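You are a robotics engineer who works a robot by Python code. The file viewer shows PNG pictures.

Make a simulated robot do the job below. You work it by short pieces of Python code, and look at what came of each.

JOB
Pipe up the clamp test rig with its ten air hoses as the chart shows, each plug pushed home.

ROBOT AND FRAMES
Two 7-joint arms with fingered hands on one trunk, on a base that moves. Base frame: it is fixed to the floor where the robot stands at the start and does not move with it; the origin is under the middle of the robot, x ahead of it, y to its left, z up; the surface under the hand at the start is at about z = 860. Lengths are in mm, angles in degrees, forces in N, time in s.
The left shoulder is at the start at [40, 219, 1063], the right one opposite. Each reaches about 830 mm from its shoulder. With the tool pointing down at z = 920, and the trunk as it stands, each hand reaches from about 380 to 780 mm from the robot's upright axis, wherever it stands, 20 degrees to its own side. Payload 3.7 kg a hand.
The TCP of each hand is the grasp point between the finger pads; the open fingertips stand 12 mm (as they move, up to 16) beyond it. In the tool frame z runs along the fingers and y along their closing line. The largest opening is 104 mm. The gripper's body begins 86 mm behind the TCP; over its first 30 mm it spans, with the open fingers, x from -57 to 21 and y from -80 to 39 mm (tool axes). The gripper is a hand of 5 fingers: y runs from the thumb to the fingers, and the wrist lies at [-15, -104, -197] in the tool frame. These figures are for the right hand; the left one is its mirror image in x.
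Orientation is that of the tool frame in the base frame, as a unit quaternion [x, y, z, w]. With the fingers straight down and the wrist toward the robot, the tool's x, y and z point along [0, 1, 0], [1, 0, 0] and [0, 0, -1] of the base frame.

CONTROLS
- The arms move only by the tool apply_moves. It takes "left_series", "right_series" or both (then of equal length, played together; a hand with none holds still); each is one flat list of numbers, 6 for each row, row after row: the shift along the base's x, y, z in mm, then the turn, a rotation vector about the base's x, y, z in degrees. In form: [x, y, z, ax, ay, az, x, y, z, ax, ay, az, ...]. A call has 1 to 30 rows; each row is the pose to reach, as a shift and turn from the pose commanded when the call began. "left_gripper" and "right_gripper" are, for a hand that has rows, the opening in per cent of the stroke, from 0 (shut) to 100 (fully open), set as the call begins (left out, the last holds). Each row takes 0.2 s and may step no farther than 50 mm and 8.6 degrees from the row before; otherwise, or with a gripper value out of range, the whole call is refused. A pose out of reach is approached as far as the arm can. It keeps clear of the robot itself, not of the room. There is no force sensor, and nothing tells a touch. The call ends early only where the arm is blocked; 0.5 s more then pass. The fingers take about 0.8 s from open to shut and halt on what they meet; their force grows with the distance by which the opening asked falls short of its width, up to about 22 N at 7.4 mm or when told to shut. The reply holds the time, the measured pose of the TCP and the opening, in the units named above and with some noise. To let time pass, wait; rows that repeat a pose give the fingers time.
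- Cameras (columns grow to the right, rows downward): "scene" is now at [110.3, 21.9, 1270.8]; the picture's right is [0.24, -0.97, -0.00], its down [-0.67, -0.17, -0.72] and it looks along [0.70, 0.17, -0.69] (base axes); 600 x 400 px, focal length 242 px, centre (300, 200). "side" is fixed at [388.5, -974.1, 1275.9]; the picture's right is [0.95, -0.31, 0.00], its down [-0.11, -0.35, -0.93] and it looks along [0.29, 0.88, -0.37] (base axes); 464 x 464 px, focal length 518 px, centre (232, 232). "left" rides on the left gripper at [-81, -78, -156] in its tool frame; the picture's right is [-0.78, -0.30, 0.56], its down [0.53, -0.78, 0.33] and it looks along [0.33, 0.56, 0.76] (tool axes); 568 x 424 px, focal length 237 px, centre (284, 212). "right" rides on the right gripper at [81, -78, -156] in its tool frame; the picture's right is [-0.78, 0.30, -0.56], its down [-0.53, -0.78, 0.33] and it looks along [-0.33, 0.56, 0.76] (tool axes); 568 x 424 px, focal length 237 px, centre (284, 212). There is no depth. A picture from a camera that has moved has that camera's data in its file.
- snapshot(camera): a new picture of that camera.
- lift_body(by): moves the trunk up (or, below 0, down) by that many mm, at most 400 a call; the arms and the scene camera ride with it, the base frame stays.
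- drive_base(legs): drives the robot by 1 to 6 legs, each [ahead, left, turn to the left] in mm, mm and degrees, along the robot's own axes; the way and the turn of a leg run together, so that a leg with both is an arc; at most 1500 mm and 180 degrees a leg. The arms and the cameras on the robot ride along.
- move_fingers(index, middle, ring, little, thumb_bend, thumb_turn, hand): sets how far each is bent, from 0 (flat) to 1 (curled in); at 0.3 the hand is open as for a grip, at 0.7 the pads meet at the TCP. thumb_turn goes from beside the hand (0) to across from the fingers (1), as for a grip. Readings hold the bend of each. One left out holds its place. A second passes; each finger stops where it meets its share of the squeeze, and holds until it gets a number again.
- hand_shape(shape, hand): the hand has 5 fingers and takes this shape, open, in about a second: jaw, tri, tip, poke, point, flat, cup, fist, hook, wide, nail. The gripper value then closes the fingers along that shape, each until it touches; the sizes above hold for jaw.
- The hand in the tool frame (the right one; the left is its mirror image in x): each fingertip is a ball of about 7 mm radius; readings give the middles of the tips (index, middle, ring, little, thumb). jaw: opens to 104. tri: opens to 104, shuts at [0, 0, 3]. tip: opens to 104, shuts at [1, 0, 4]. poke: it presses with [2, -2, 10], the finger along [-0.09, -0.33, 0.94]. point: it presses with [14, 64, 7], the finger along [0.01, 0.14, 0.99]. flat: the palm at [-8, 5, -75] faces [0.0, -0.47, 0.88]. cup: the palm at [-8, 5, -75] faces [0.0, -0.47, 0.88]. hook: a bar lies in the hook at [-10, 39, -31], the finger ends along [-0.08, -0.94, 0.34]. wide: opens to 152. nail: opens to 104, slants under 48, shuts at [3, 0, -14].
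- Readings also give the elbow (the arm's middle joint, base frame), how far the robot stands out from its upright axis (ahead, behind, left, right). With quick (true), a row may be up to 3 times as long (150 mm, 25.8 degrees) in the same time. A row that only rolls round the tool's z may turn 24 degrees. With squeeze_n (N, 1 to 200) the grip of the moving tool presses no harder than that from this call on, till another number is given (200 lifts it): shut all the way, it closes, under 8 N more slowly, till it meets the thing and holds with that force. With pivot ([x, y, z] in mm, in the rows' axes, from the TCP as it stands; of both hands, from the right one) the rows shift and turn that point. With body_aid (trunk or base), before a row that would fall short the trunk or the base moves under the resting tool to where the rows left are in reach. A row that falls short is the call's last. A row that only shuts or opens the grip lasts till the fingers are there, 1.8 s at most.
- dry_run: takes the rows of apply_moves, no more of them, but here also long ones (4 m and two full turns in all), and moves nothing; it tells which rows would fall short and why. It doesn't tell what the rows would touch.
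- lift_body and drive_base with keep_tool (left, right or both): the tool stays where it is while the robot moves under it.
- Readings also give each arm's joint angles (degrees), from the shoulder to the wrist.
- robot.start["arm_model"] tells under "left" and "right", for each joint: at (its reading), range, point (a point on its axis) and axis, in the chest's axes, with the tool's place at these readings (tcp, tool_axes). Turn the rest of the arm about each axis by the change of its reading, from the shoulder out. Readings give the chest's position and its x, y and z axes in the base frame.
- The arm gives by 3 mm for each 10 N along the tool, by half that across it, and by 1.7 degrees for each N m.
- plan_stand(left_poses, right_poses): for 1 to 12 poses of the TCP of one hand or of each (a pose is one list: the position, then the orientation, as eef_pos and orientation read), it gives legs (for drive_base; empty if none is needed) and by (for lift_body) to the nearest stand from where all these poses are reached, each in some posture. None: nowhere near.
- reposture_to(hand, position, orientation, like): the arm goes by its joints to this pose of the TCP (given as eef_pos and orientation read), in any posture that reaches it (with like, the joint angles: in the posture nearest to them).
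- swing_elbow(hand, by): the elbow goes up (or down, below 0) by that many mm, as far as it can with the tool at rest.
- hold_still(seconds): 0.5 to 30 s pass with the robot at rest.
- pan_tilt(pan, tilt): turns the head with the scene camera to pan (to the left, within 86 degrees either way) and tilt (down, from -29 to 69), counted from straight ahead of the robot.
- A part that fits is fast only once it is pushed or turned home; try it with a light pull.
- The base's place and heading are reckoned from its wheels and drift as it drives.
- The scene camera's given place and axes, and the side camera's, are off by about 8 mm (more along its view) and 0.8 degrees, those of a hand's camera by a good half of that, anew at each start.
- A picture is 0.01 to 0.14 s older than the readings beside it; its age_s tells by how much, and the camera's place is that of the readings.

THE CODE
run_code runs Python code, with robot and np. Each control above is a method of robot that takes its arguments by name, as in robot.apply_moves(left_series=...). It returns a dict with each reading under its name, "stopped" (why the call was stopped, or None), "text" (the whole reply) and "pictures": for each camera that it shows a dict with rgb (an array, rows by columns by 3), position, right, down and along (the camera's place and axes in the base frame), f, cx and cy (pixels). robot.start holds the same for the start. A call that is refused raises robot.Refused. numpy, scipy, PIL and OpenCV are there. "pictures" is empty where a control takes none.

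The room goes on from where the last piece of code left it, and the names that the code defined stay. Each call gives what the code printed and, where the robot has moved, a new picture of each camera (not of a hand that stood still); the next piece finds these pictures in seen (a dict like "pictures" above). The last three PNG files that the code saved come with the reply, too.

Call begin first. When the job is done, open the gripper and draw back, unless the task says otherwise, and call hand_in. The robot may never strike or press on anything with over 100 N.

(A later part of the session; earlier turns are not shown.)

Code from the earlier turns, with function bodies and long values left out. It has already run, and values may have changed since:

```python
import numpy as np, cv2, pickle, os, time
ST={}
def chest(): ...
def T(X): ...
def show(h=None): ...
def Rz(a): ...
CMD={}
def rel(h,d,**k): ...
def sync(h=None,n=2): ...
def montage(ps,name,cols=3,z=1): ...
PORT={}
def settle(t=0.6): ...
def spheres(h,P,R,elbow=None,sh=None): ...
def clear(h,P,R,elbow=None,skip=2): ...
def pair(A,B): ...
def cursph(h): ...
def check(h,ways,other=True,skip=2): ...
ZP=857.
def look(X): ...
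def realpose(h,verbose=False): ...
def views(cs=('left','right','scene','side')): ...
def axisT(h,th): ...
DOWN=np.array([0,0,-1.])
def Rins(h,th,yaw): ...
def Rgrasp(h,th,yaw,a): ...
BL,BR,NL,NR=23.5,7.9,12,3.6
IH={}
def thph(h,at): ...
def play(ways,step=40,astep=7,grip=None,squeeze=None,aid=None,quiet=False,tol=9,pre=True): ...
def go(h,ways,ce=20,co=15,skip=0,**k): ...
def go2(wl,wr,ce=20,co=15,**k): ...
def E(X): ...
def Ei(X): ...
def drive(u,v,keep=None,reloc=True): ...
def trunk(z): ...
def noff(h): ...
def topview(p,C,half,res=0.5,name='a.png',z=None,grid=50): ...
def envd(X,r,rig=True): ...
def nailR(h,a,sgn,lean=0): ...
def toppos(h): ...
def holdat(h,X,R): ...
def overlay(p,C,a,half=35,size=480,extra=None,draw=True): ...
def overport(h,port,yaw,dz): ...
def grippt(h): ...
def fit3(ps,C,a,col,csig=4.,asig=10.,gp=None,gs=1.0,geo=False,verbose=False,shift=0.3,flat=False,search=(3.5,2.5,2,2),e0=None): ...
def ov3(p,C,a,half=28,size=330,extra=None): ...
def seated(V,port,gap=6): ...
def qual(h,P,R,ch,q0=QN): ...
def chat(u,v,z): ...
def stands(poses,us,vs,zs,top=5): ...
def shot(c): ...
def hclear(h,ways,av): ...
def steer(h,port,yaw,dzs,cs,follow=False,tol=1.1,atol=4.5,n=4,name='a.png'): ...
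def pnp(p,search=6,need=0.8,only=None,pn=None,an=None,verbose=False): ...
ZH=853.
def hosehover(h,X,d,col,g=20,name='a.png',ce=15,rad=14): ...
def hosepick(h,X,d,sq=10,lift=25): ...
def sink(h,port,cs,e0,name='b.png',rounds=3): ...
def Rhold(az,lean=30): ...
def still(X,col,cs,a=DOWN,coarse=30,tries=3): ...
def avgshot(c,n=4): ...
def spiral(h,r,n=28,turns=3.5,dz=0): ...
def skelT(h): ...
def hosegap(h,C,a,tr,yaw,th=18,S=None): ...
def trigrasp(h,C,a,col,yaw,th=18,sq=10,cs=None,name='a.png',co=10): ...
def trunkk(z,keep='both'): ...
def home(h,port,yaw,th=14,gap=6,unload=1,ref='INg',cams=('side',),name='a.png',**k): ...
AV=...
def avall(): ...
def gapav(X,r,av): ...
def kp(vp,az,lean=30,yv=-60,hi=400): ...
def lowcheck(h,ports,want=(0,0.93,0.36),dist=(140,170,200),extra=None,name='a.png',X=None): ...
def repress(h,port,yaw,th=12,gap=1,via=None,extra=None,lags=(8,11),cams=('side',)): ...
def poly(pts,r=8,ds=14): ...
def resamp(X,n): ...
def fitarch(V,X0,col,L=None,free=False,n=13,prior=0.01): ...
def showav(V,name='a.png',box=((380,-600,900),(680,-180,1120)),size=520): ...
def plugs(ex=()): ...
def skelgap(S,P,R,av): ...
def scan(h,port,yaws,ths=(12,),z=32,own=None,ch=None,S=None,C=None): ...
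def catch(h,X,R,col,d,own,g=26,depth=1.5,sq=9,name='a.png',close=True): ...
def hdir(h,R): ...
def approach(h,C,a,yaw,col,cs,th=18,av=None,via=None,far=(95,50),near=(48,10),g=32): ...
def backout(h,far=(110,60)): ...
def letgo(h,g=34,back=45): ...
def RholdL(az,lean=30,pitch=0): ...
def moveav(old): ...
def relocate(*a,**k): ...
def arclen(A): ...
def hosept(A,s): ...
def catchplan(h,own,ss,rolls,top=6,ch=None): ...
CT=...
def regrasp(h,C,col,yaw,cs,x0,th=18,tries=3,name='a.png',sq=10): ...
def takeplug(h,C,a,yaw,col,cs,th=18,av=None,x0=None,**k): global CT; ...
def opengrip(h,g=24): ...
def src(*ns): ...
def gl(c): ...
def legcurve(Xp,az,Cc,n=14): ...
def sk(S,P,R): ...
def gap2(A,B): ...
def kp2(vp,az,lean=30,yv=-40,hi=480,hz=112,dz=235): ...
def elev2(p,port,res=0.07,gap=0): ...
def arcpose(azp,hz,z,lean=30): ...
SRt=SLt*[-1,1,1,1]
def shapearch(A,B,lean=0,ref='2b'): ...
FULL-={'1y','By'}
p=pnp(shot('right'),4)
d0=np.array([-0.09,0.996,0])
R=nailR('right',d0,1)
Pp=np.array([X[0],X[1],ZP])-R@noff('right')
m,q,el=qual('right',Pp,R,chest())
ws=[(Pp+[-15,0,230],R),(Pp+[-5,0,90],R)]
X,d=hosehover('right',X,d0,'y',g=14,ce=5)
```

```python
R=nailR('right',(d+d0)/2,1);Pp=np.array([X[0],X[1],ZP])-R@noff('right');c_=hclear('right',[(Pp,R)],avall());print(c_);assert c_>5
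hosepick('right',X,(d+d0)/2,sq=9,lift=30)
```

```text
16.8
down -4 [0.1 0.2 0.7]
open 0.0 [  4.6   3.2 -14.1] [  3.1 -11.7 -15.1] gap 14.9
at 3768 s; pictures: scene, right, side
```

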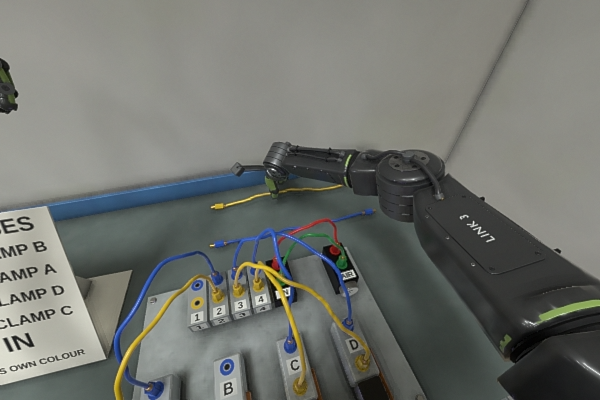

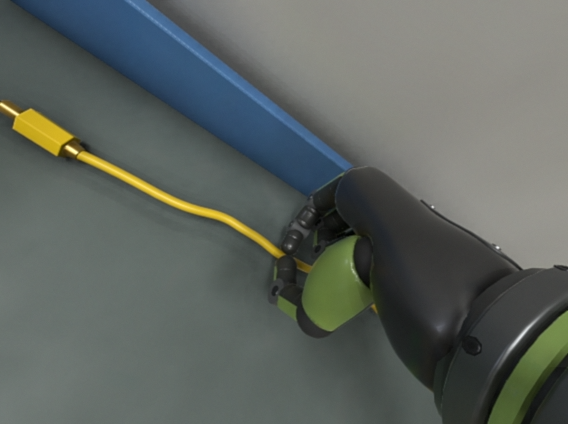

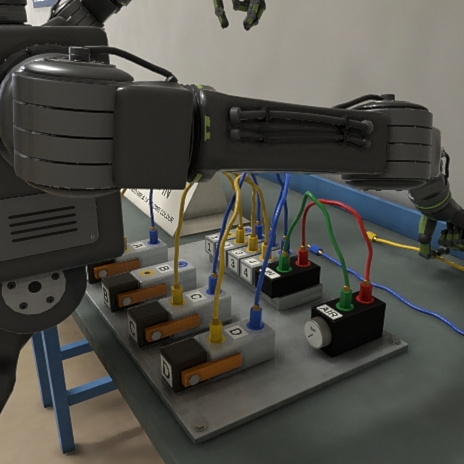

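```python
P,R=CMD['right'];ws=[(P+[-12,-8,120],R),(P+[-45,-35,300],R)];check('right',ws)
go('right',ws,step=14,ce=5,skip=2);settle(0.5);trunk(1232);t_=np.array(ST['right_fingertips']);print('gap',t_[0,1]-t_[4,1]);show('right')
o=stands(kp2('1y',15,30,yv=-38),[20,60,100,140],[-400,-360,-320,-280,-240],[1230],top=6)
```

```text
right ikerr 0.0 env (42.3, 'rim', 2) other (231.3, (17, 3)) q [111.8  21.4 -95.2  64.5  80.4 -75.3  47.4] elb [ 577.1 -640.8 1307.8]
gap 15.899999999999999
right T [ 879.5 -417.8 1208.9] z [-0.01, 0.0, -1.0] y [1.0, 0.05, -0.01] open 0.0 q [113.1, 21.8, -96.6, 64.9, 82.1, -75.3, 47.2] elb [ 572.4 -643.1 1345.4]
(37, 100, -360, 1230, [37, 45, 39, 49, 47])
(37, 100, -320, 1230, [39, 43, 37, 50, 48])
(36, 100, -280, 1230, [36, 41, 36, 50, 50])
(35, 60, -320, 1230, [36, 45, 45, 35, 54])
(33, 60, -360, 1230, [33, 43, 48, 33, 55])
(33, 60, -280, 1230, [33, 42, 41, 35, 51])
at 3777 s; pictures: scene, right, left, side
```

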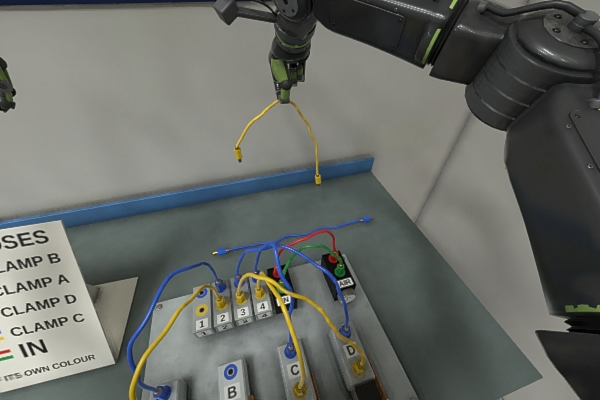

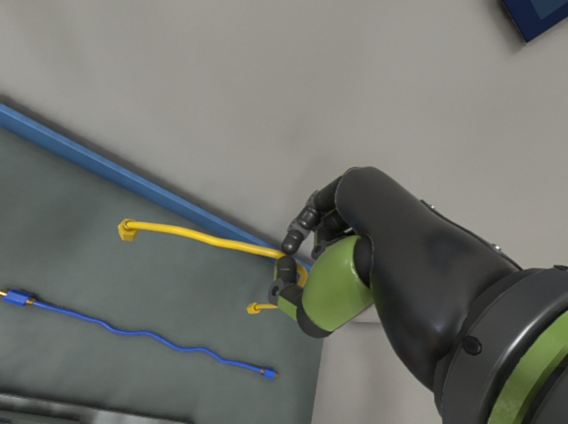

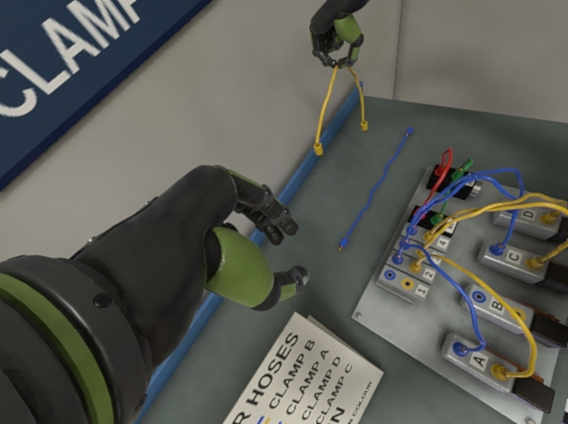

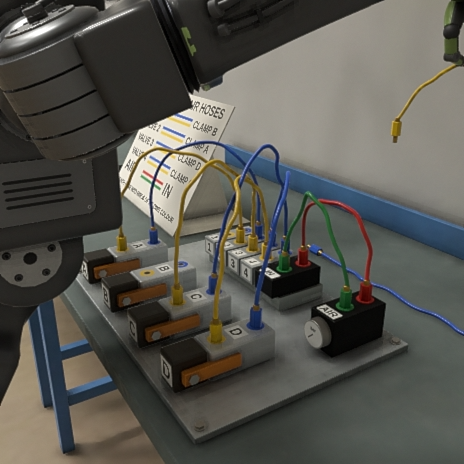

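```python
az=18;port='1y';yaw=-38
go('left',[([690,-40,1300],Rins('left',18,-40))])
ws=[holdat('right',[820,-440,1340],Rhold(-50,10)),holdat('right',[730,-430,1405],Rhold(-20,25))];check('right',ws);go('right',ws,step=25,astep=6)
drive(100,-330)
Xh=PORT[port]+[14,25,0]+Rz(az)@[-112,0,0];Xh[2]=1400
ws=[holdat('right',Xh,Rhold(az,30))];check('right',ws);go('right',ws,step=25,astep=6);settle(2);sync(n=1)
show('right');show('left');t_=np.array(ST['right_fingertips']);print('gap',t_[0,1]-t_[4,1])
Xp=toppos('right');print(Xp)
Cr,ar,V=still(Xp+Rz(az)@[110,0,0]+[0,0,-233],'y',('left','right','side'),DOWN,50)
ims=[ov3(p,Cr,ar,35,220) for p in V.values()]
Cf,af,V=still(Xp+Rz(az)@[-103,0,0]+[0,0,-116],'y',('right','scene'),DOWN,50)
ims+=[ov3(p,Cf,af,35,220) for p in V.values()];montage(ims,'a.png',5)
print('rel rear',Cr-Xp,'front',Cf-Xp)
```

```text
right ikerr 0.0 env (138.4, 'wall', 11) other (269.8, (17, 3)) q [112.4  42.7 -66.   78.5 120.7 -71.5 -16.2] elb [ 530.4 -750.  1332.2]
rig at [-6.81, 77.43, 0.0, 6.32] marks 13 rms 0.07 base [  99.9 -328.3   -0. ]
right ikerr 0.0 env (355.8, 'clamps', 23) other (191.9, (10, 4)) q [105.1  19.4 -57.7  75.6 134.7 -72.3 -31.2] elb [ 463.1 -585.1 1320.1]
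right T [ 491.7 -205.4 1388.3] z [-0.15, 0.47, -0.87] y [-0.26, 0.83, 0.5] open 0.0 q [105.1, 19.8, -57.2, 76.8, 134.1, -71.9, -30.1] elb [ 464.6 -589.  1321. ]
left T [ 566.8    5.3 1299.3] z [-0.2, -0.24, -0.95] y [0.76, -0.65, 0.0] open 25.7 q [106.5, 49.4, -64.6, 66.9, 115.3, -98.6, -8.6] elb [ 303.2  158.3 1301.9]
gap 15.600000000000001
[ 492.  -217.1 1397.9]
plug [ 574.9 -180.3 1160.7] axis [0.14, 0.1, -0.98] fit 0.24 n75/87 ['left', 'right', 'side']
plug [ 384.3 -252.9 1285.1] axis [-0.01, 0.01, -1.0] fit 0.51 n178/2 ['right', 'scene']
rel rear [  82.9   36.8 -237.2] front [-107.7  -35.8 -112.8]
at 3798 s; pictures: scene, right, left, side, a.png
```

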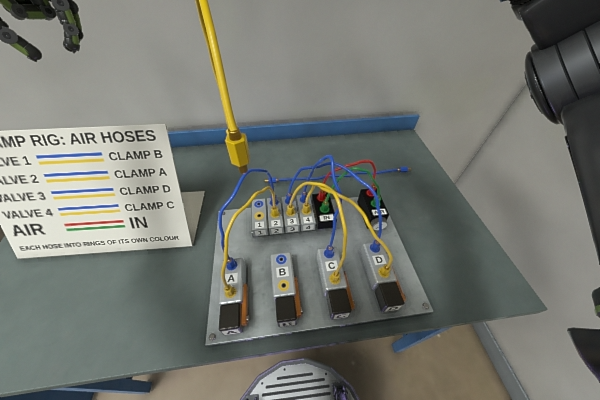

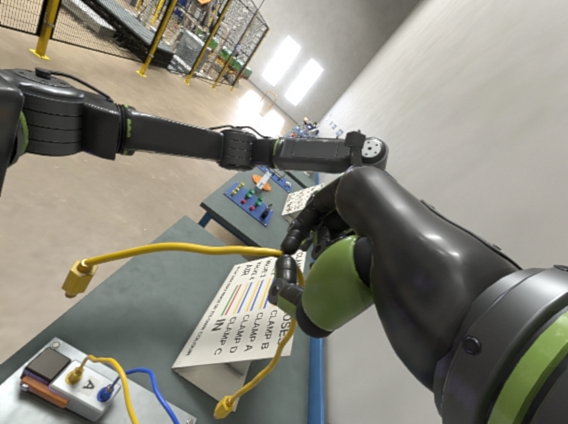

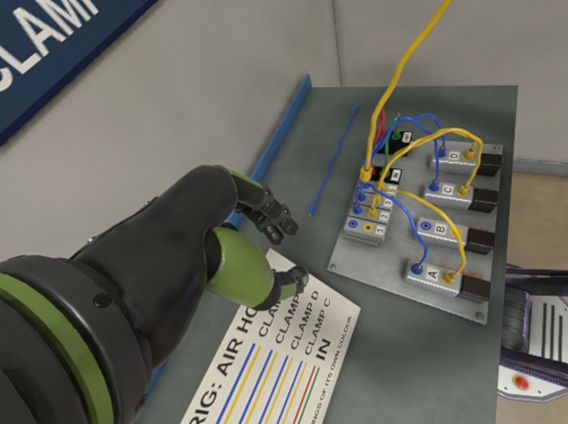

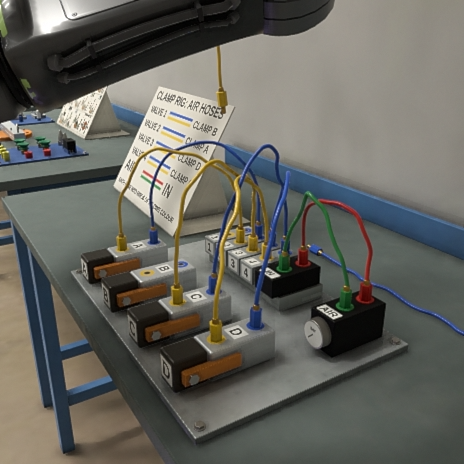

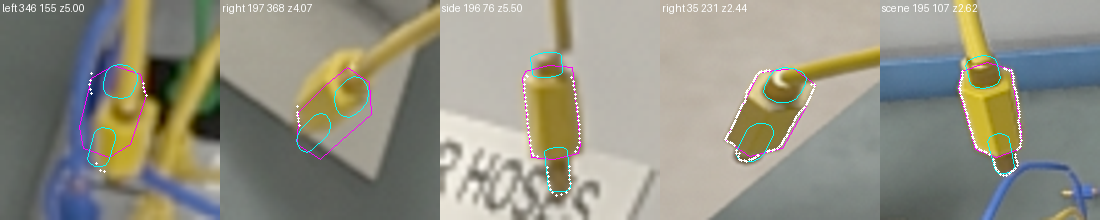

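```python
settle(2);V=views(('left','right','side'))
montage([overlay(p,Cr,None,45,300) for p in V.values()],'b.png',3)
Cr,ar,V=still(Cr+[0,8,0],'y',('left','right','side'),ar,25)
montage([ov3(p,Cr,ar,35,260) for p in V.values()],'a.png',3);print(Cr-Xp)
```

```text
plug [ 585.6 -184.7 1161. ] axis [0.14, 0.02, -0.99] fit 0.48 n165/2 ['left', 'right', 'side']
[  93.5   32.4 -236.9]
at 3801 s; pictures: scene, side, b.png, a.png
```

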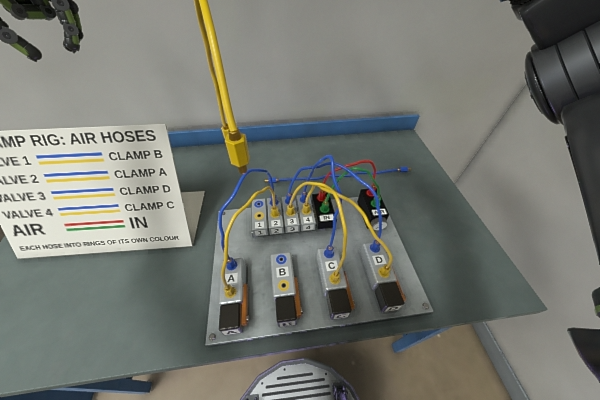

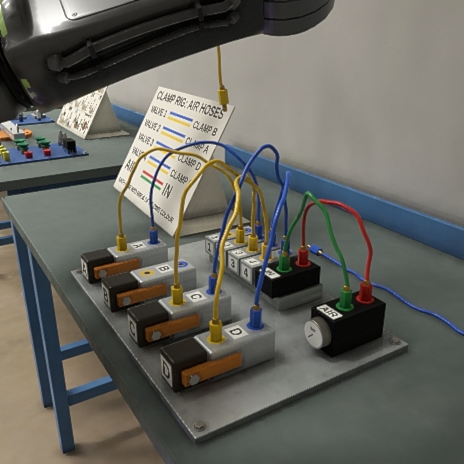

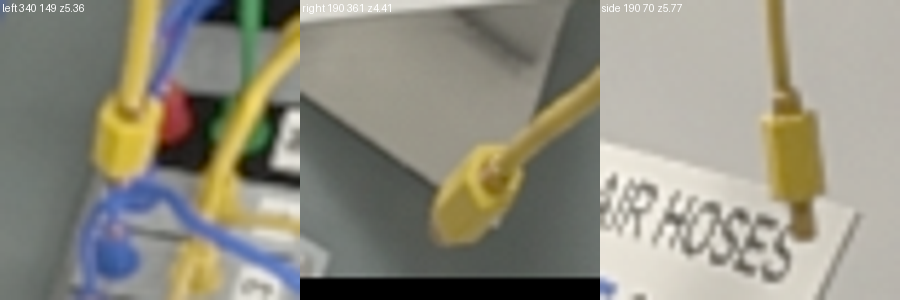

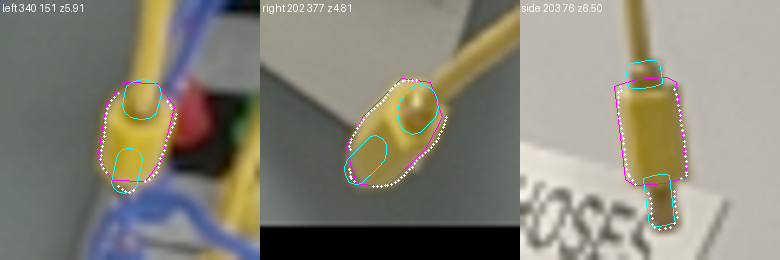

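```python
tgt=PORT[port]+[16,26,54];P,R=CMD['right'];dl=tgt-Cr
ws=[(P+[dl[0],dl[1],-20],R),(P+dl,R)];check('right',ws);print(hclear('right',ws,avall()))
go('right',ws,step=12);settle(1)
print('elbow',T(ST['right_elbow']));look(PORT[port]);settle(2.5);sync(n=1)
cs=('left','scene','side','right')
C,a,V=still(tgt,'y',cs,ar,25);montage([ov3(p,C,a,35,220) for p in V.values()],'a.png',4);print(C-PORT[port]);show('right')
scan('left',port,(-50,-44,-38,-32),ths=(18,),C=C)
for yw in(-50,-44,-38,-32):
    Rl=Rgrasp('left',18,yw,a);print(yw,pair(spheres('left',C-Rl@CT,Rl),cursph('right')),clear('left',C-Rl@CT+hdir('left',Rl)*70+[0,0,55],Rl,qual('left',C-Rl@CT+hdir('left',Rl)*70+[0,0,55],Rl,chest())[2]))
```

```text
right ikerr 0.0 env (252.2, 'clamps', 23) other (166.9, (10, 3)) q [ 82.9  27.1 -63.7  93.6 125.8 -59.2 -41.2] elb [ 466.3 -621.9 1204.1]
93.9
elbow [ 464.2 -623.6 1208.4]
plug [ 598.4 -176.4  973.6] axis [0.09, -0.1, -0.99] fit 0.36 n119/50 ['left', 'scene', 'side', 'right']
[13.4 29.4 56.8]
right T [ 506.2 -202.5 1201.5] z [-0.15, 0.47, -0.87] y [-0.26, 0.83, 0.5] open 0.0 q [82.0, 27.4, -63.0, 94.7, 125.0, -59.2, -40.7] elb [ 464.2 -623.6 1208.4]
18 -50 {} mg 54 env (53.4, 'chart')
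18 -44 {} mg 54 env (64.9, 'chart')
18 -38 {} mg 51 env (70.1, 'valves')
18 -32 {} mg 47 env (70.1, 'valves')
-50 (62.1, (17, 0)) (20.9, 'chart', 14)
-44 (55.1, (17, 0)) (25.4, 'chart', 14)
-38 (48.1, (17, 0)) (24.7, 'chart', 13)
-32 (41.2, (17, 0)) (25.0, 'chart', 13)
at 3814 s; pictures: scene, right, side, a.png
```

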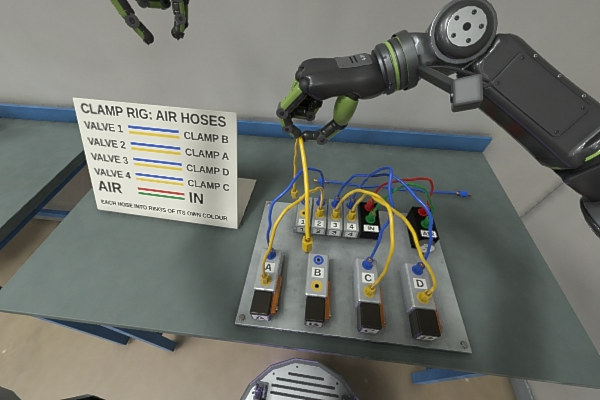

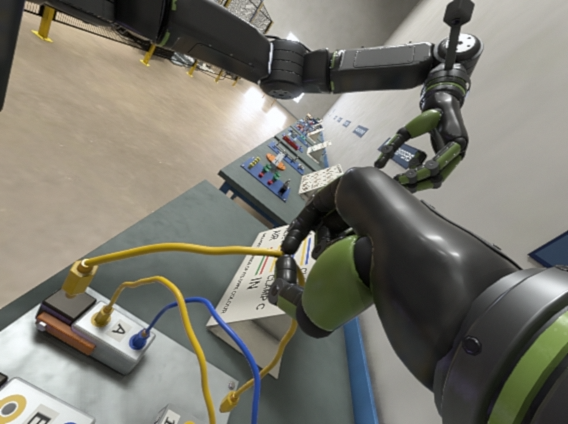

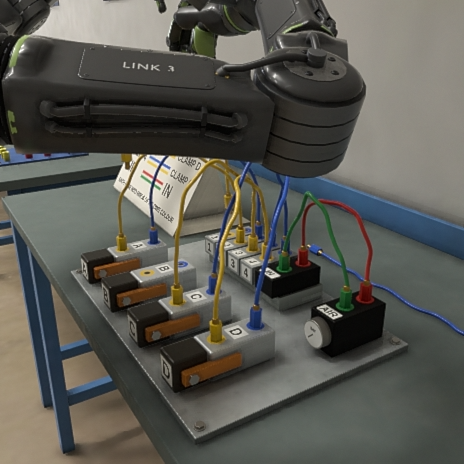

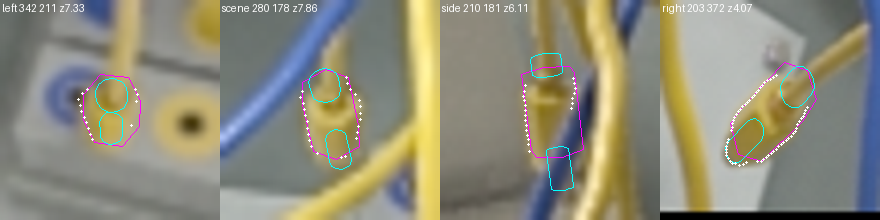

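```python
C,a=fit3([V[k_] for k_ in('scene','side','right','left')],C+[0,-2,-6],ar,'y');print(C-PORT[port],a,LAST['cost'],LAST['ne'],LAST['miss'])
montage([ov3(p,C,a,35,220) for p in V.values()],'a.png',4)
Rg=Rgrasp('left',18,yaw,a)
C,a=takeplug('left',C,a,yaw,'y',cs,av=avall(),via=[([640,-110,1200],Rg)],far=(62,55),near=(45,10))
print(ST['left_fingertips'],IH['left'])
```

```text
[14.8 29.8 50.7] [ 0.1  0.  -1. ] 0.4532035480154901 124 25
hose clearance 70.7 pair at grasp (37.7, (17, 0))
plug [ 599.8 -176.7  970.5] axis [0.14, 0.01, -0.99] fit 0.46 n166/23 ['left', 'scene', 'side', 'right']
left c [-0.2  0.   8.5] th 19.9 ph 1.2 open 31.9 tips y [ 23.6  24.4 -25.5] rings [7, 10, 5, 1] fit 0.48 n164 sd [0.6 0.6]
left c [0.3 0.7 5.4] th 20.0 ph 2.0 open 31.9 tips y [ 23.6  24.4 -25.5] rings [6, 10, 5, 1] fit 0.42 n155 sd [0.6 0.6]
left c [ 0.3 -1.1  5.4] th 15.9 ph 1.2 open 7.2 tips y [  9.5   8.8 -14.7] rings [6, 10, 5, 1] fit 0.39 n60 sd [2.  0.9]
[[-8.7, 9.5, 4.2], [9.2, 8.8, 2.9], [24.6, -6.1, -63.0], [36.3, -8.0, -68.8], [0.5, -14.7, 3.5]] (array([ 0.3, -1.1,  5.4]), array([0.3, 0. , 1. ]))
at 3825 s; pictures: scene, left, side, a.png, b.png
```

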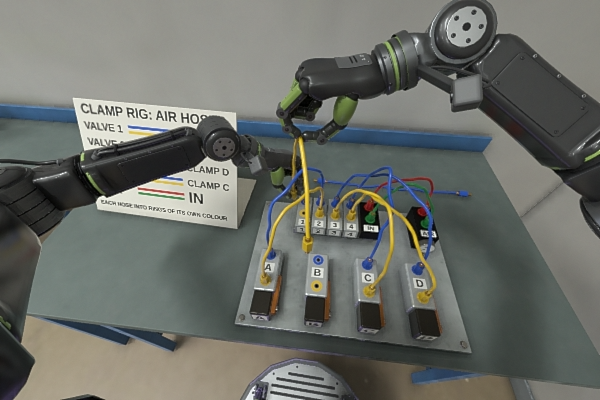

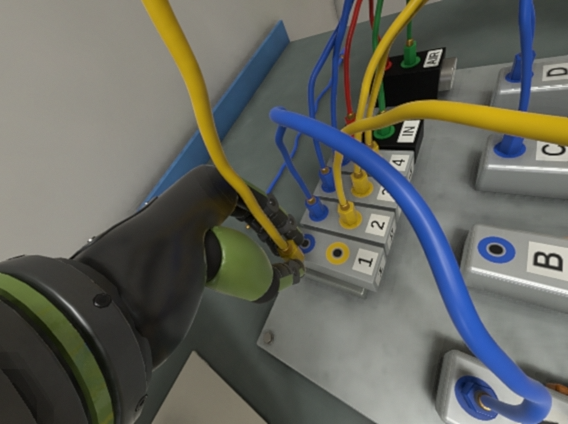

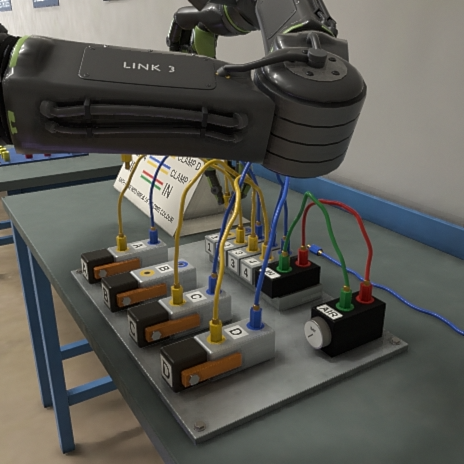

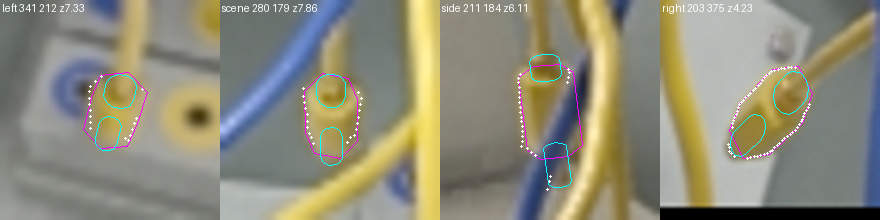

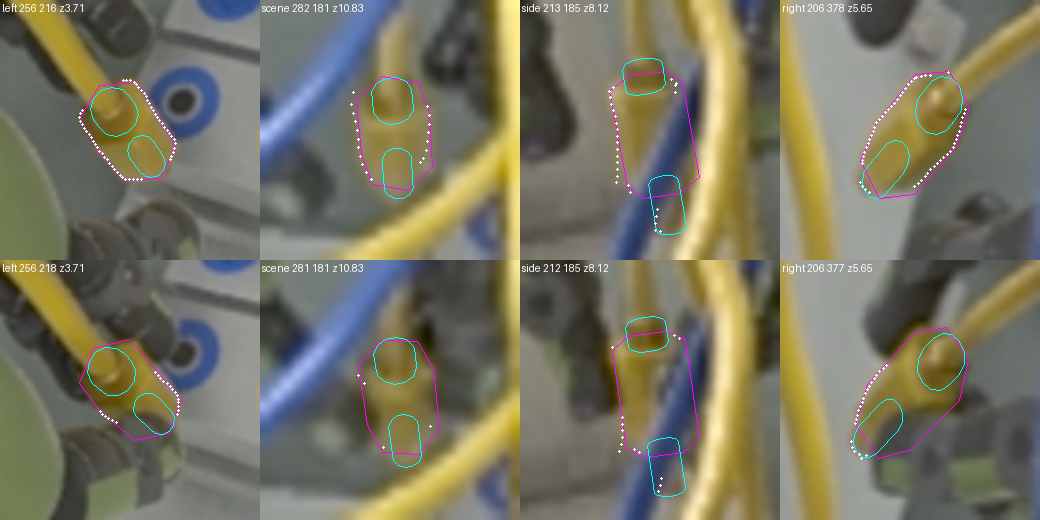

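```python
Xn=PORT[port]+[-60,-30,256]
w_=overport('left',port,yaw,15);print(round(skelgap(skelT('left'),*w_,avall())))
go2([w_],[holdat('right',Xn+[0,0,14],CMD['right'][1])],ce=5,co=8,step=10,astep=4);settle(0.8)
go('right',[holdat('right',Xn+[0,0,4],CMD['right'][1])],step=10,co=8);settle(0.8)
e,V=steer('left',port,yaw,[9,3],cs);print(ST['left_fingertips'])
```

```text
6
tip-port [-0.2 -0.4 16.6] tilt 1.7 c [-0.1 -0.2  5.1] th 17 ph 0 fit 0.30 n27 lag [-0.6 -0.3  0.5] [8, 10, 4, 6]
tip-port [ 1.  -3.3  7.2] tilt 3.5 c [-0.1  0.6  4.6] th 14 ph -2 fit 1.05 n26 lag [ 0.7 -0.8 -1.1] [8, 10, 5, 5]
tip-port [-0.3  0.5  8.5] tilt 1.7 c [-1.3 -1.   4.1] th 14 ph 0 fit 0.46 n39 lag [ 1.   0.1 -0.8] [8, 11, 5, 5]
tip-port [-2.3  0.   5. ] tilt 3.1 c [-2.2  0.   3.8] th 15 ph -2 fit 0.39 n32 lag [-0.1 -0.3 -0.3] [8, 10, 5, 5]
tip-port [ 1.3 -1.   4.1] tilt 5.5 c [-0.4 -0.7  3. ] th 11 ph -1 fit 0.43 n35 lag [ 1.4 -0.8 -0.7] [8, 10, 4, 5]
tip-port [-0.7  1.   5.5] tilt 7.6 c [-1.9 -0.1  1.3] th 12 ph -5 fit 0.52 n37 lag [ 0.7  0.3 -0.4] [8, 10, 5, 5]
tip-port [-1.9  1.4  2.4] tilt 2.5 c [ 0.4 -1.4  3.3] th 12 ph -6 fit 0.29 n22 lag [1.2 0.3 0.1] [8, 9, 5, 5]
=> e [-1.8  0.8  2.9] tilt 1.6
[[-8.0, 8.7, 4.5], [9.2, 8.2, 4.3], [24.7, -4.0, -64.9], [36.8, -5.9, -70.7], [0.5, -14.7, 3.5]]
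at 3841 s; pictures: scene, right, left, side, a.png
```

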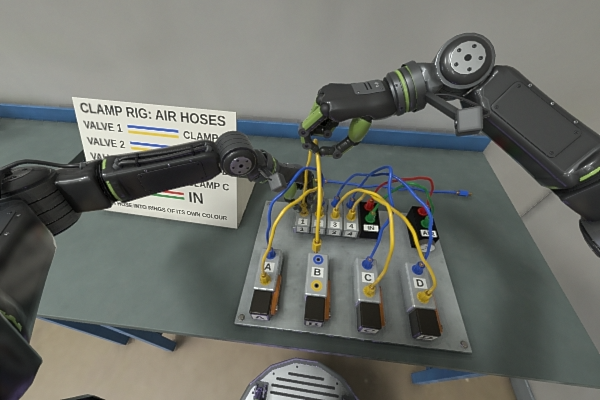

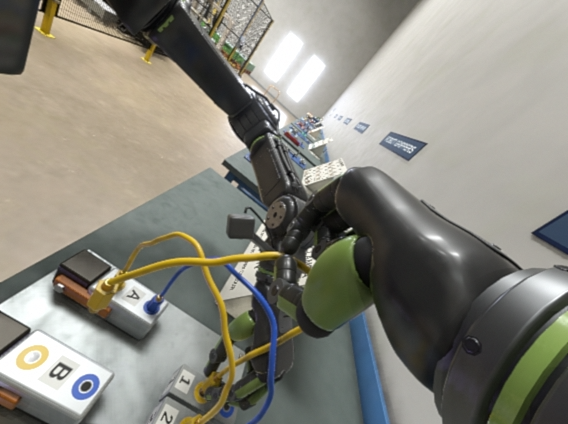

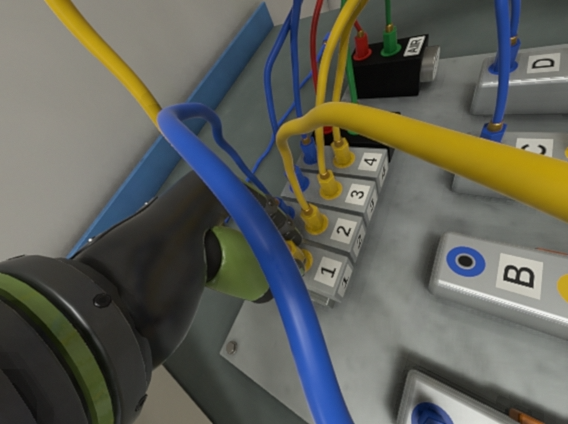

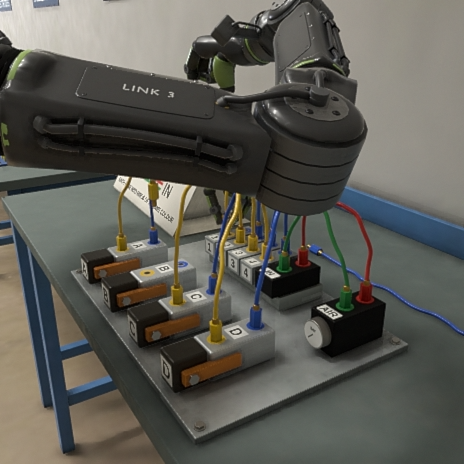

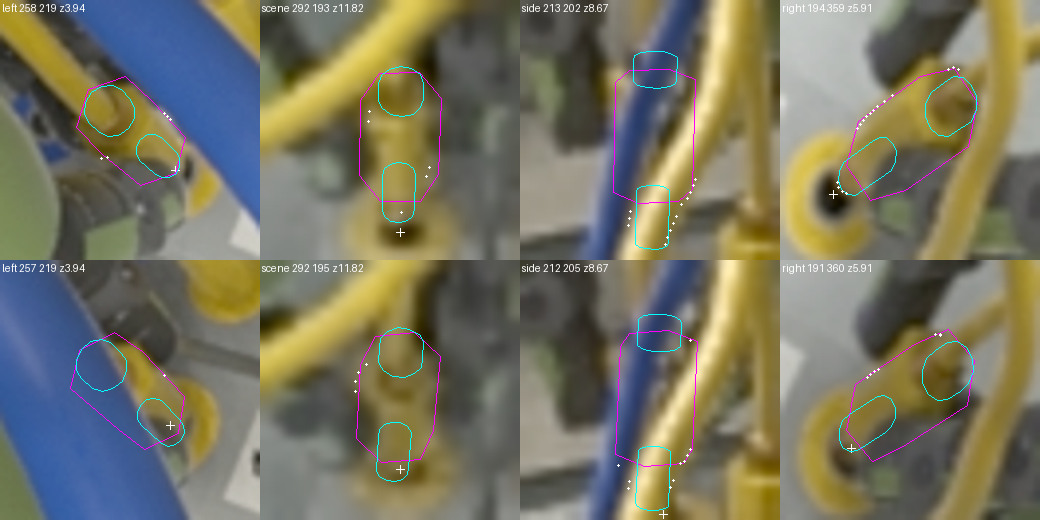

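```python
rel('left',[0,0,7],step=4)
IH['left']=(np.array([0.2,-0.8,5.3]),axisT('left',16.));yaw=-45
w_=overport('left',port,yaw,11);print(round(skelgap(skelT('left'),*w_,avall())))
play({'left':[w_]},step=6,astep=3);settle(1)
cs=('left','right','scene')
V={c_:avgshot(c_) for c_ in cs};V0=views(cs);P_,R_=V0['left']['real'];C=P_+R_@IH['left'][0];a=R_@IH['left'][1]
print(C+a*(BL/2+NL)-PORT[port],a,[V[c_]['nring'] for c_ in cs])
LAST['edges']={c_:np.zeros((0,2)) for c_ in cs}
montage([ov3(p,C,a,28,340,[PORT[port]]) for p in V.values()]+[overlay(p,C,None,28,340,[PORT[port]]) for p in V.values()],'a.png',3)
```

```text
4
[ 1.9 -2.3  8.8] [-0.  0. -1.] [8, 6, 10]
at 3845 s; pictures: scene, left, side, a.png
```

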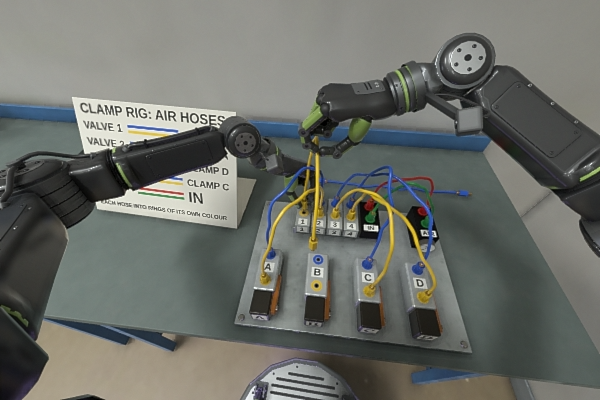

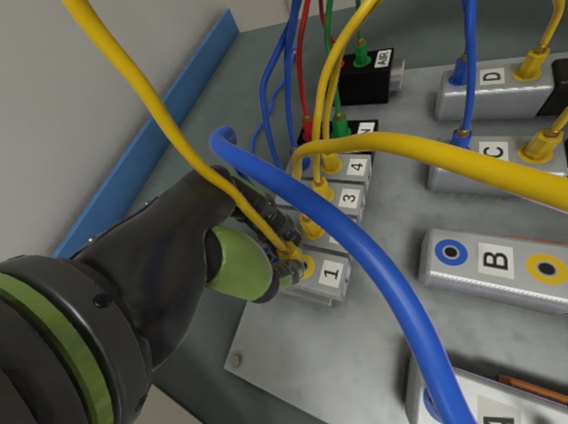

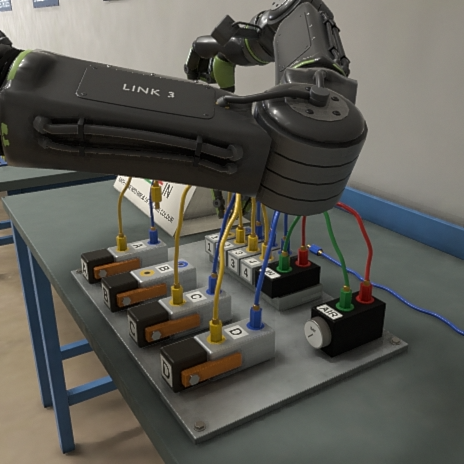

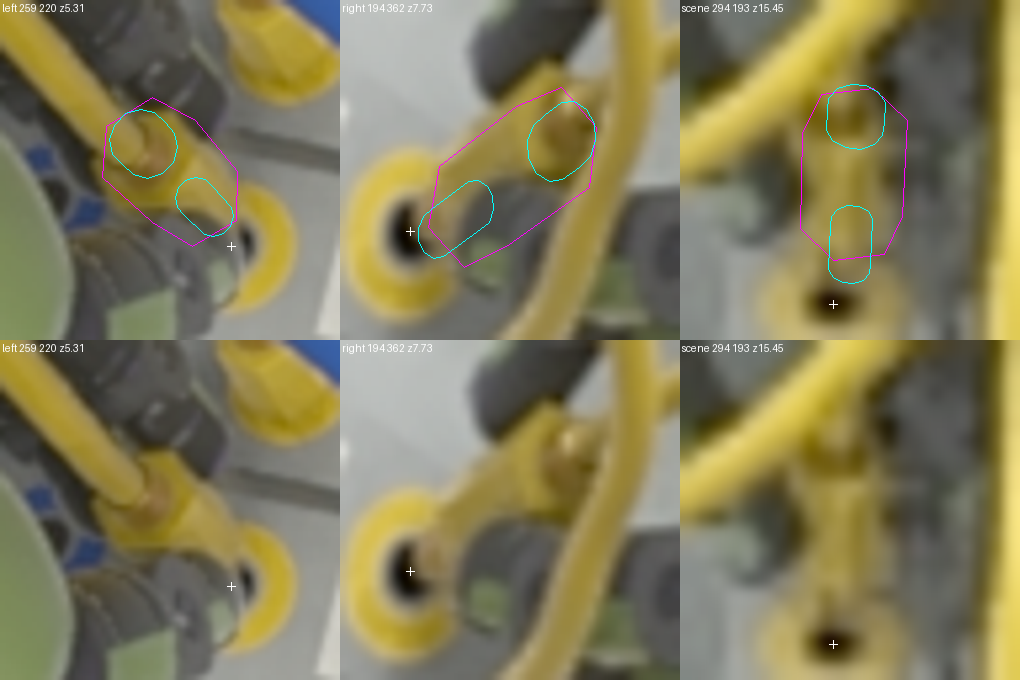

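```python
C1,a1=fit3(list(V.values()),C+[0,2,0],a,'y',gp=P_+R_@grippt('left'),gs=2.5,csig=3,asig=4.,search=(3,2,2));print(C1+a1*(BL/2+NL)-PORT[port],np.round(a1,3).tolist(),LAST['cost'],LAST['ne'],R_.T@(C1-P_),thph('left',R_.T@a1))
montage([ov3(p,C1,a1,28,340,[PORT[port]]) for p in V.values()],'a.png',3)
for k_ in range(3):
    V0=views(cs);P_,R_=V0['left']['real'];C2,a2=fit3(list(V0.values()),C1,a1,'y',gp=P_+R_@grippt('left'),gs=2.5,csig=3,asig=4.,search=(3,2,2));print(C2+a2*(BL/2+NL)-PORT[port],np.round(a2,3).tolist(),LAST['ne'],R_.T@(C2-P_),np.round(thph('left',R_.T@a2)))
```

```text
[ 1.2 -1.1  8.9] [-0.002, -0.015, -1.0] 0.44018492734363357 25 [ 0.7 -2.4  5.1] (np.float64(15.536646735097808), np.float64(0.8197111511721452))
[ 1.2 -1.2  9. ] [-0.006, -0.016, -1.0] 26 [ 0.7 -2.3  5. ] [15.  1.]
[ 1.1 -1.2  9. ] [-0.01, -0.018, -1.0] 25 [ 0.8 -2.4  5. ] [15.  1.]
[ 1.1 -1.2  8.9] [-0.01, -0.019, -1.0] 26 [ 0.7 -2.3  5.1] [15.  1.]
at 3845 s; pictures: a.png
```

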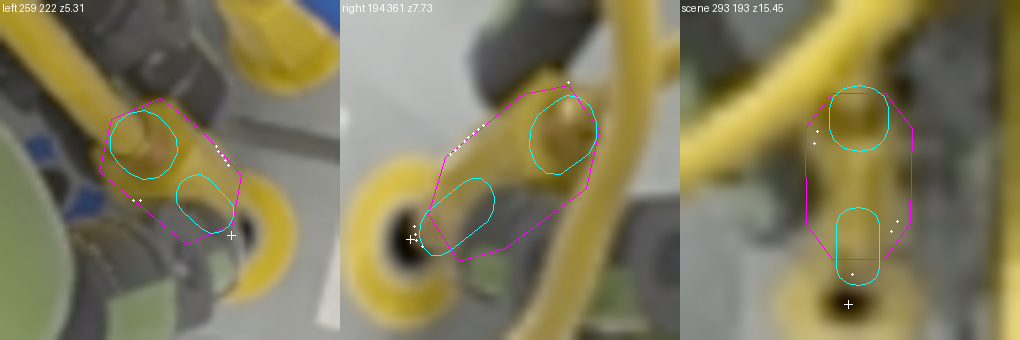

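```python
IH['left']=(R_.T@(C1-P_),R_.T@a1);e=C1+a1*(BL/2+NL)-PORT[port]+[0,0.4,0]
Pa=realpose('left')[0];play({'left':[(CMD['left'][0]-(e-[0,0,3]),CMD['left'][1])]},step=3,pre=False);settle(0.6)
Pb=realpose('left')[0];e=e+Pb-Pa;print(e)
rel('right',[0,0,-4],step=4)
e=sink('left',port,cs,e);print(ST['left_fingertips'])
```

```text
[-2.1  0.7  5.1]
[ 2.1  2.1 -3.2] lag 0.8 | [ 0.2 -0.9 -5.1] lag 2.4
tip-port [ 0.6 -0.3 -6.6] tilt 2.8 c [ 0.6 -2.6  6.7] th 19 ph 0 fit 0.12 n12 lag [ 1.4 -0.2  0.6] [8, 5, 9]
[[-8.2, 8.1, 4.0], [9.2, 8.7, 3.7], [24.7, -4.0, -64.9], [36.8, -5.9, -70.7], [0.5, -15.3, 3.1]]
at 3858 s; pictures: scene, right, left, side, b.png
```

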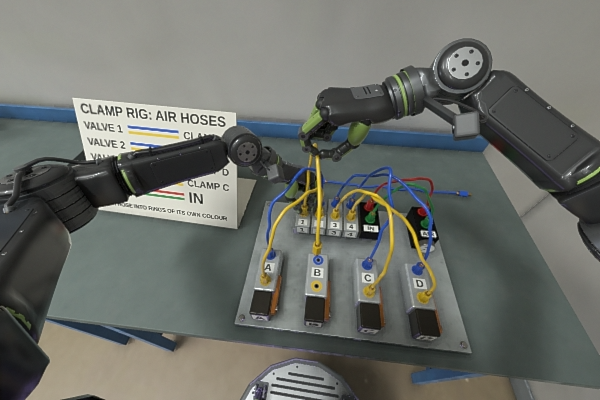

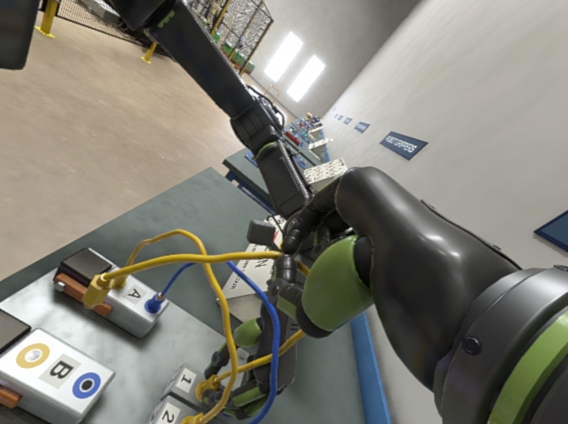

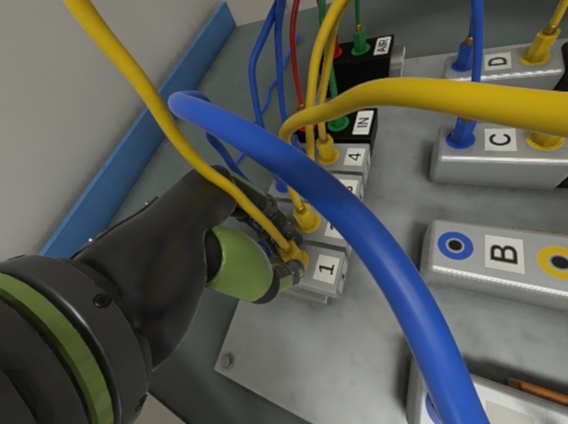

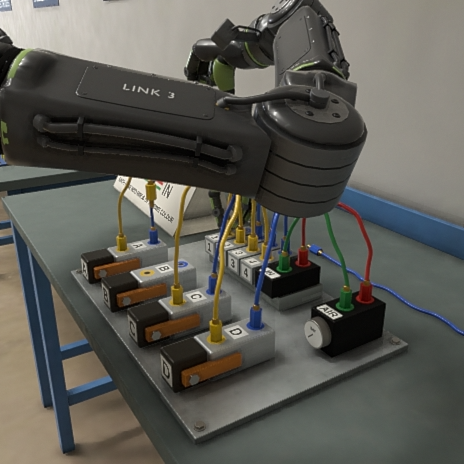

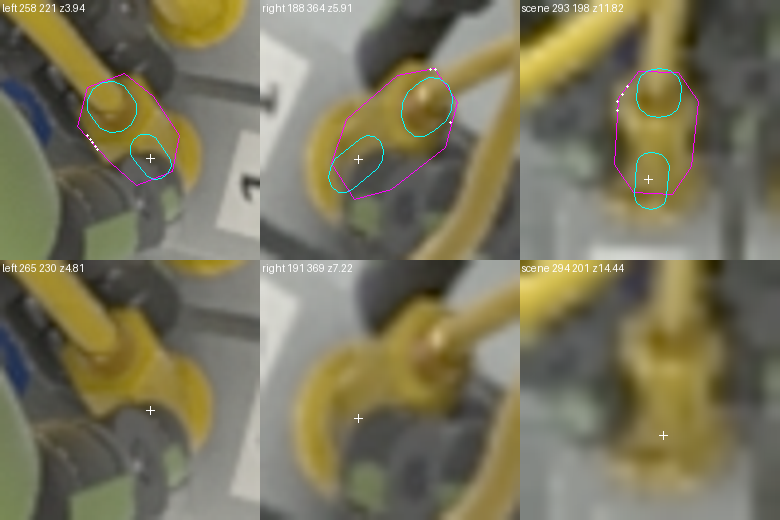

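```python
rel('right',[0,0,-5],step=5);yaw=-42
home('left',port,yaw,th=15,gap=6,cams=('right','left'),cam_=None,lags=(7,9,11),zstop=29)
```

```text
c[ 2.2 -3.9] z37.9 | p lag4 z33.8 r10.1 c[ 1.7 -0.8] | w lag5 z32.6 r10.0 c[2.2 0.4] | p lag7 z30.8 r10.2 c[ 1.1 -0.4] | w lag6 z28.8 r10.2 c[1.8 1. ]
at 3894 s; pictures: scene, right, left, side, a.png
```

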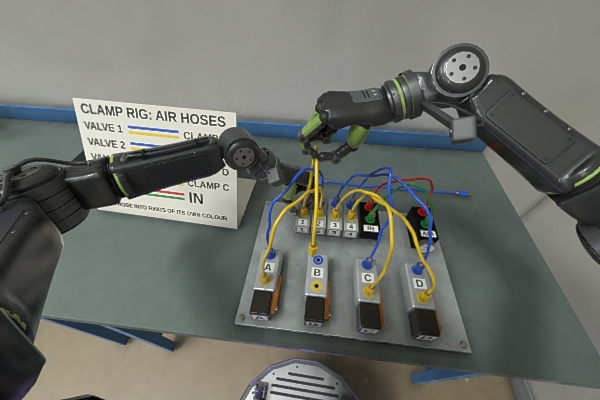

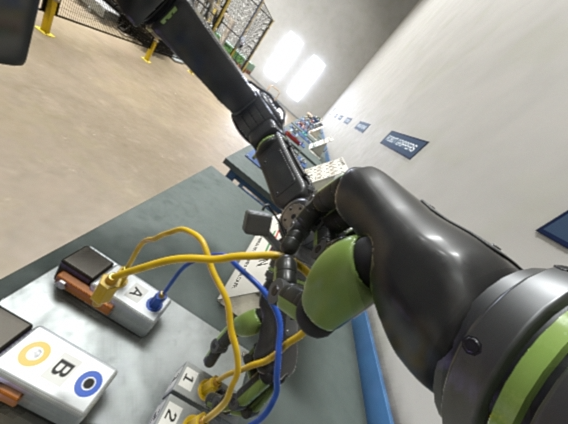

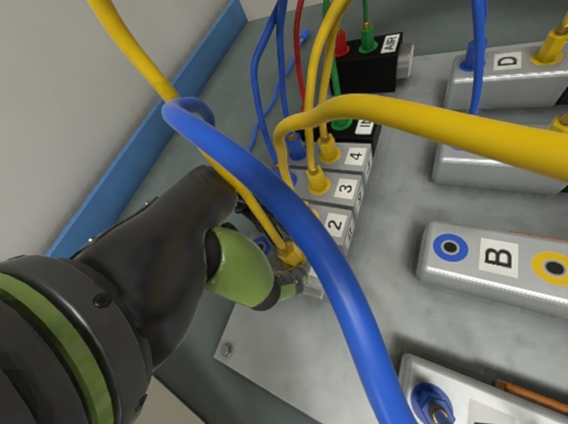

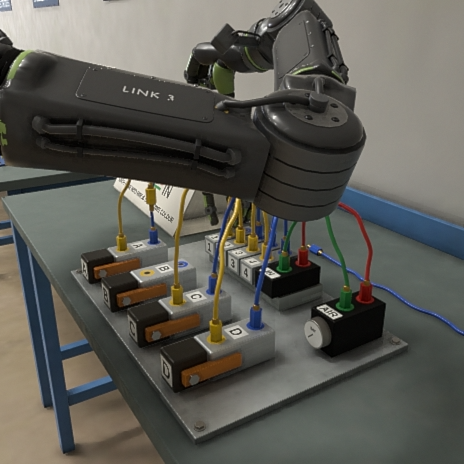

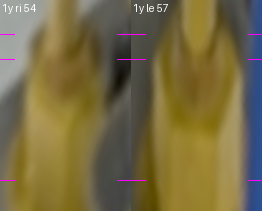

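```python
backout('left',(62,50));FULL.add('1y')
Xp=toppos('right');own=np.c_[legcurve(Xp,25,PORT['1y']+[0,0,29],20),np.full(20,6.)]
p=lowcheck('left',['1y','2y'],want=(-0.5,0.83,0.26),dist=(140,170,200),extra=own)
montage([elev2(p,k_) for k_ in('1y','2b')],'a.png',3);print(p['nring'])
for k_ in('1y',): seated({'left':p},k_,0.5)
```

```text
view left (45, -15, -60, (0.75, 0.1), 200) off 10 P [ 643.4 -128.2 1005.1] {'env': np.float64(36.0), 'oth': np.float64(69.0), 'mg': np.float64(33.0), 'el': array([208., 100., 996.])}
hose clearance 42.7
4
1y gap 0.0 lean [-0.7  0. ] fit 0.24 n56 sd 0.27
at 3900 s; pictures: scene, left, side, a.png
```

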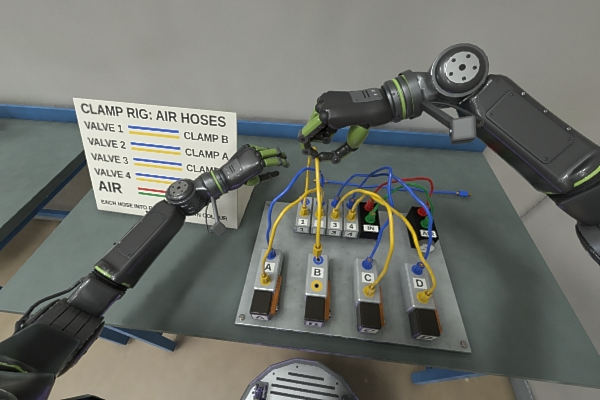

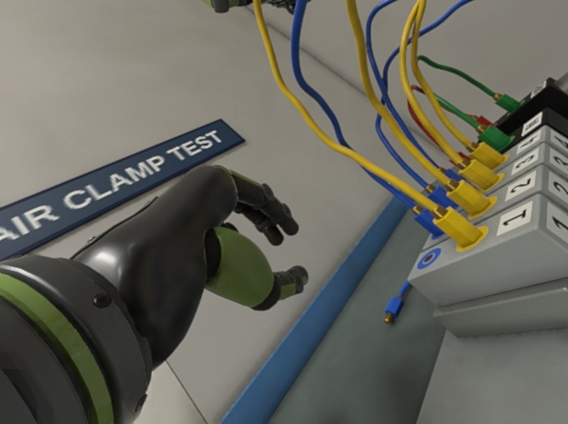

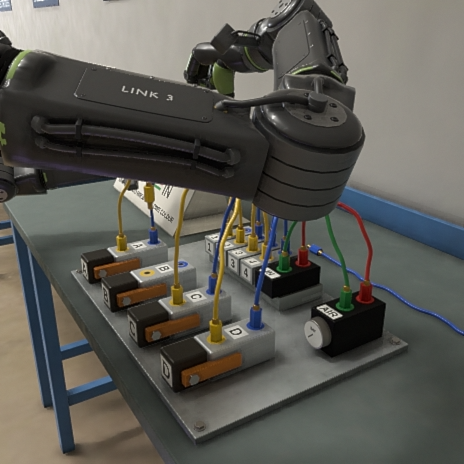

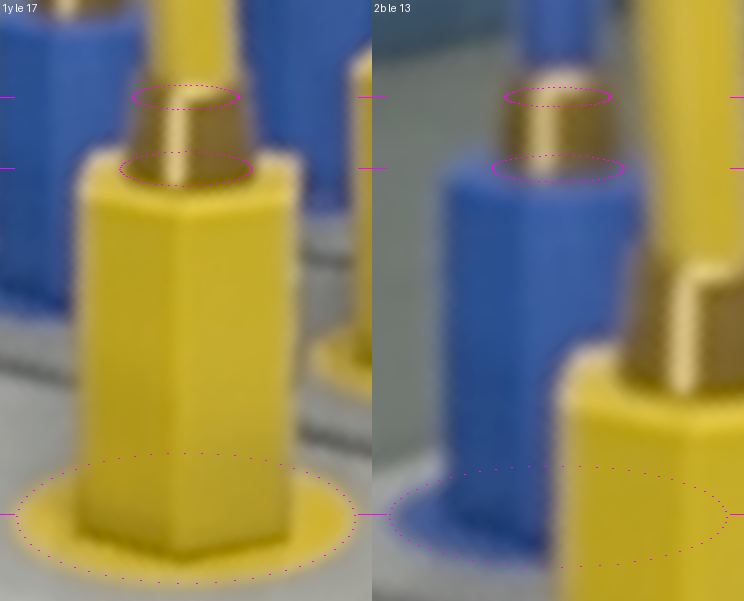

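```python
P,R=CMD['left'];ws=[(P+[-10,30,120],R),([540,-20,1240],Rins('left',18,-10))];print(hclear('left',ws,np.vstack([avall(),own])));go('left',ws)
Xp=toppos('right');print('pinch rel',Xp-PORT['1y'],'chord',np.linalg.norm(Xp-PORT['1y']-[0,0,29]))
Cf,af,V=still(Xp+[-108,-36,-113],'y',('left','right','scene'),DOWN,40);print(Cf-Xp,Cf-PORT['By'])
def arcpose(vp,azp,hz,z,lean=30,daz=0): return holdat('right',PORT[vp]+Rz(azp)@[-hz,0,0]+[0,0,z-PORT[vp][2]],Rhold(azp+daz,lean))
Rl=Rins('left',18,35);Rl2=Rins('left',10,22)
poses=[('right',)+CMD['right'],('right',)+arcpose('1y',24,90,1165,daz=-6),('left',np.array([400,-285,1055.])-Rl@CT,Rl),('left',np.array([365,-240,1120.])-Rl@CT,Rl),('left',PORT['By']+[0,0,25]-Rl2@CT,Rl2),('left',PORT['By']+[0,0,125]-Rl2@CT,Rl2)]
o=stands(poses,[-190,-150,-110,-70,-30],[-560,-500,-440,-380,-320],[1170,1230],top=8)
```

```text
77.6
pinch rel [-59.1 -32.6 245.1] chord 226.37738441922033
plug [ 425.7 -263.8 1033.6] axis [0.03, -0.02, -1.0] fit 0.39 n172/7 ['left', 'right', 'scene']
[-100.3  -25.3 -128.4] [ 13.6   9.3 128.7]
(4, -30, -320, 1170, [16, 28, 4, 5, 11, 5])
(4, -30, -320, 1230, [21, 32, 4, 5, 16, 8])
(3, -30, -380, 1170, [9, 24, 3, 3, 14, 7])
(3, -30, -380, 1230, [15, 27, 3, 3, 20, 11])
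(2, -30, -440, 1230, [2, 19, 7, 4, 18, 15])
(-8, -30, -500, 1230, [-8, 3, 7, -1, 16, 12])
(-11, -70, -320, 1230, [-11, 9, 4, 3, 21, 14])
(-11, -30, -440, 1170, [-11, 14, 3, 3, 15, 12])
at 3904 s; pictures: scene, left, side
```

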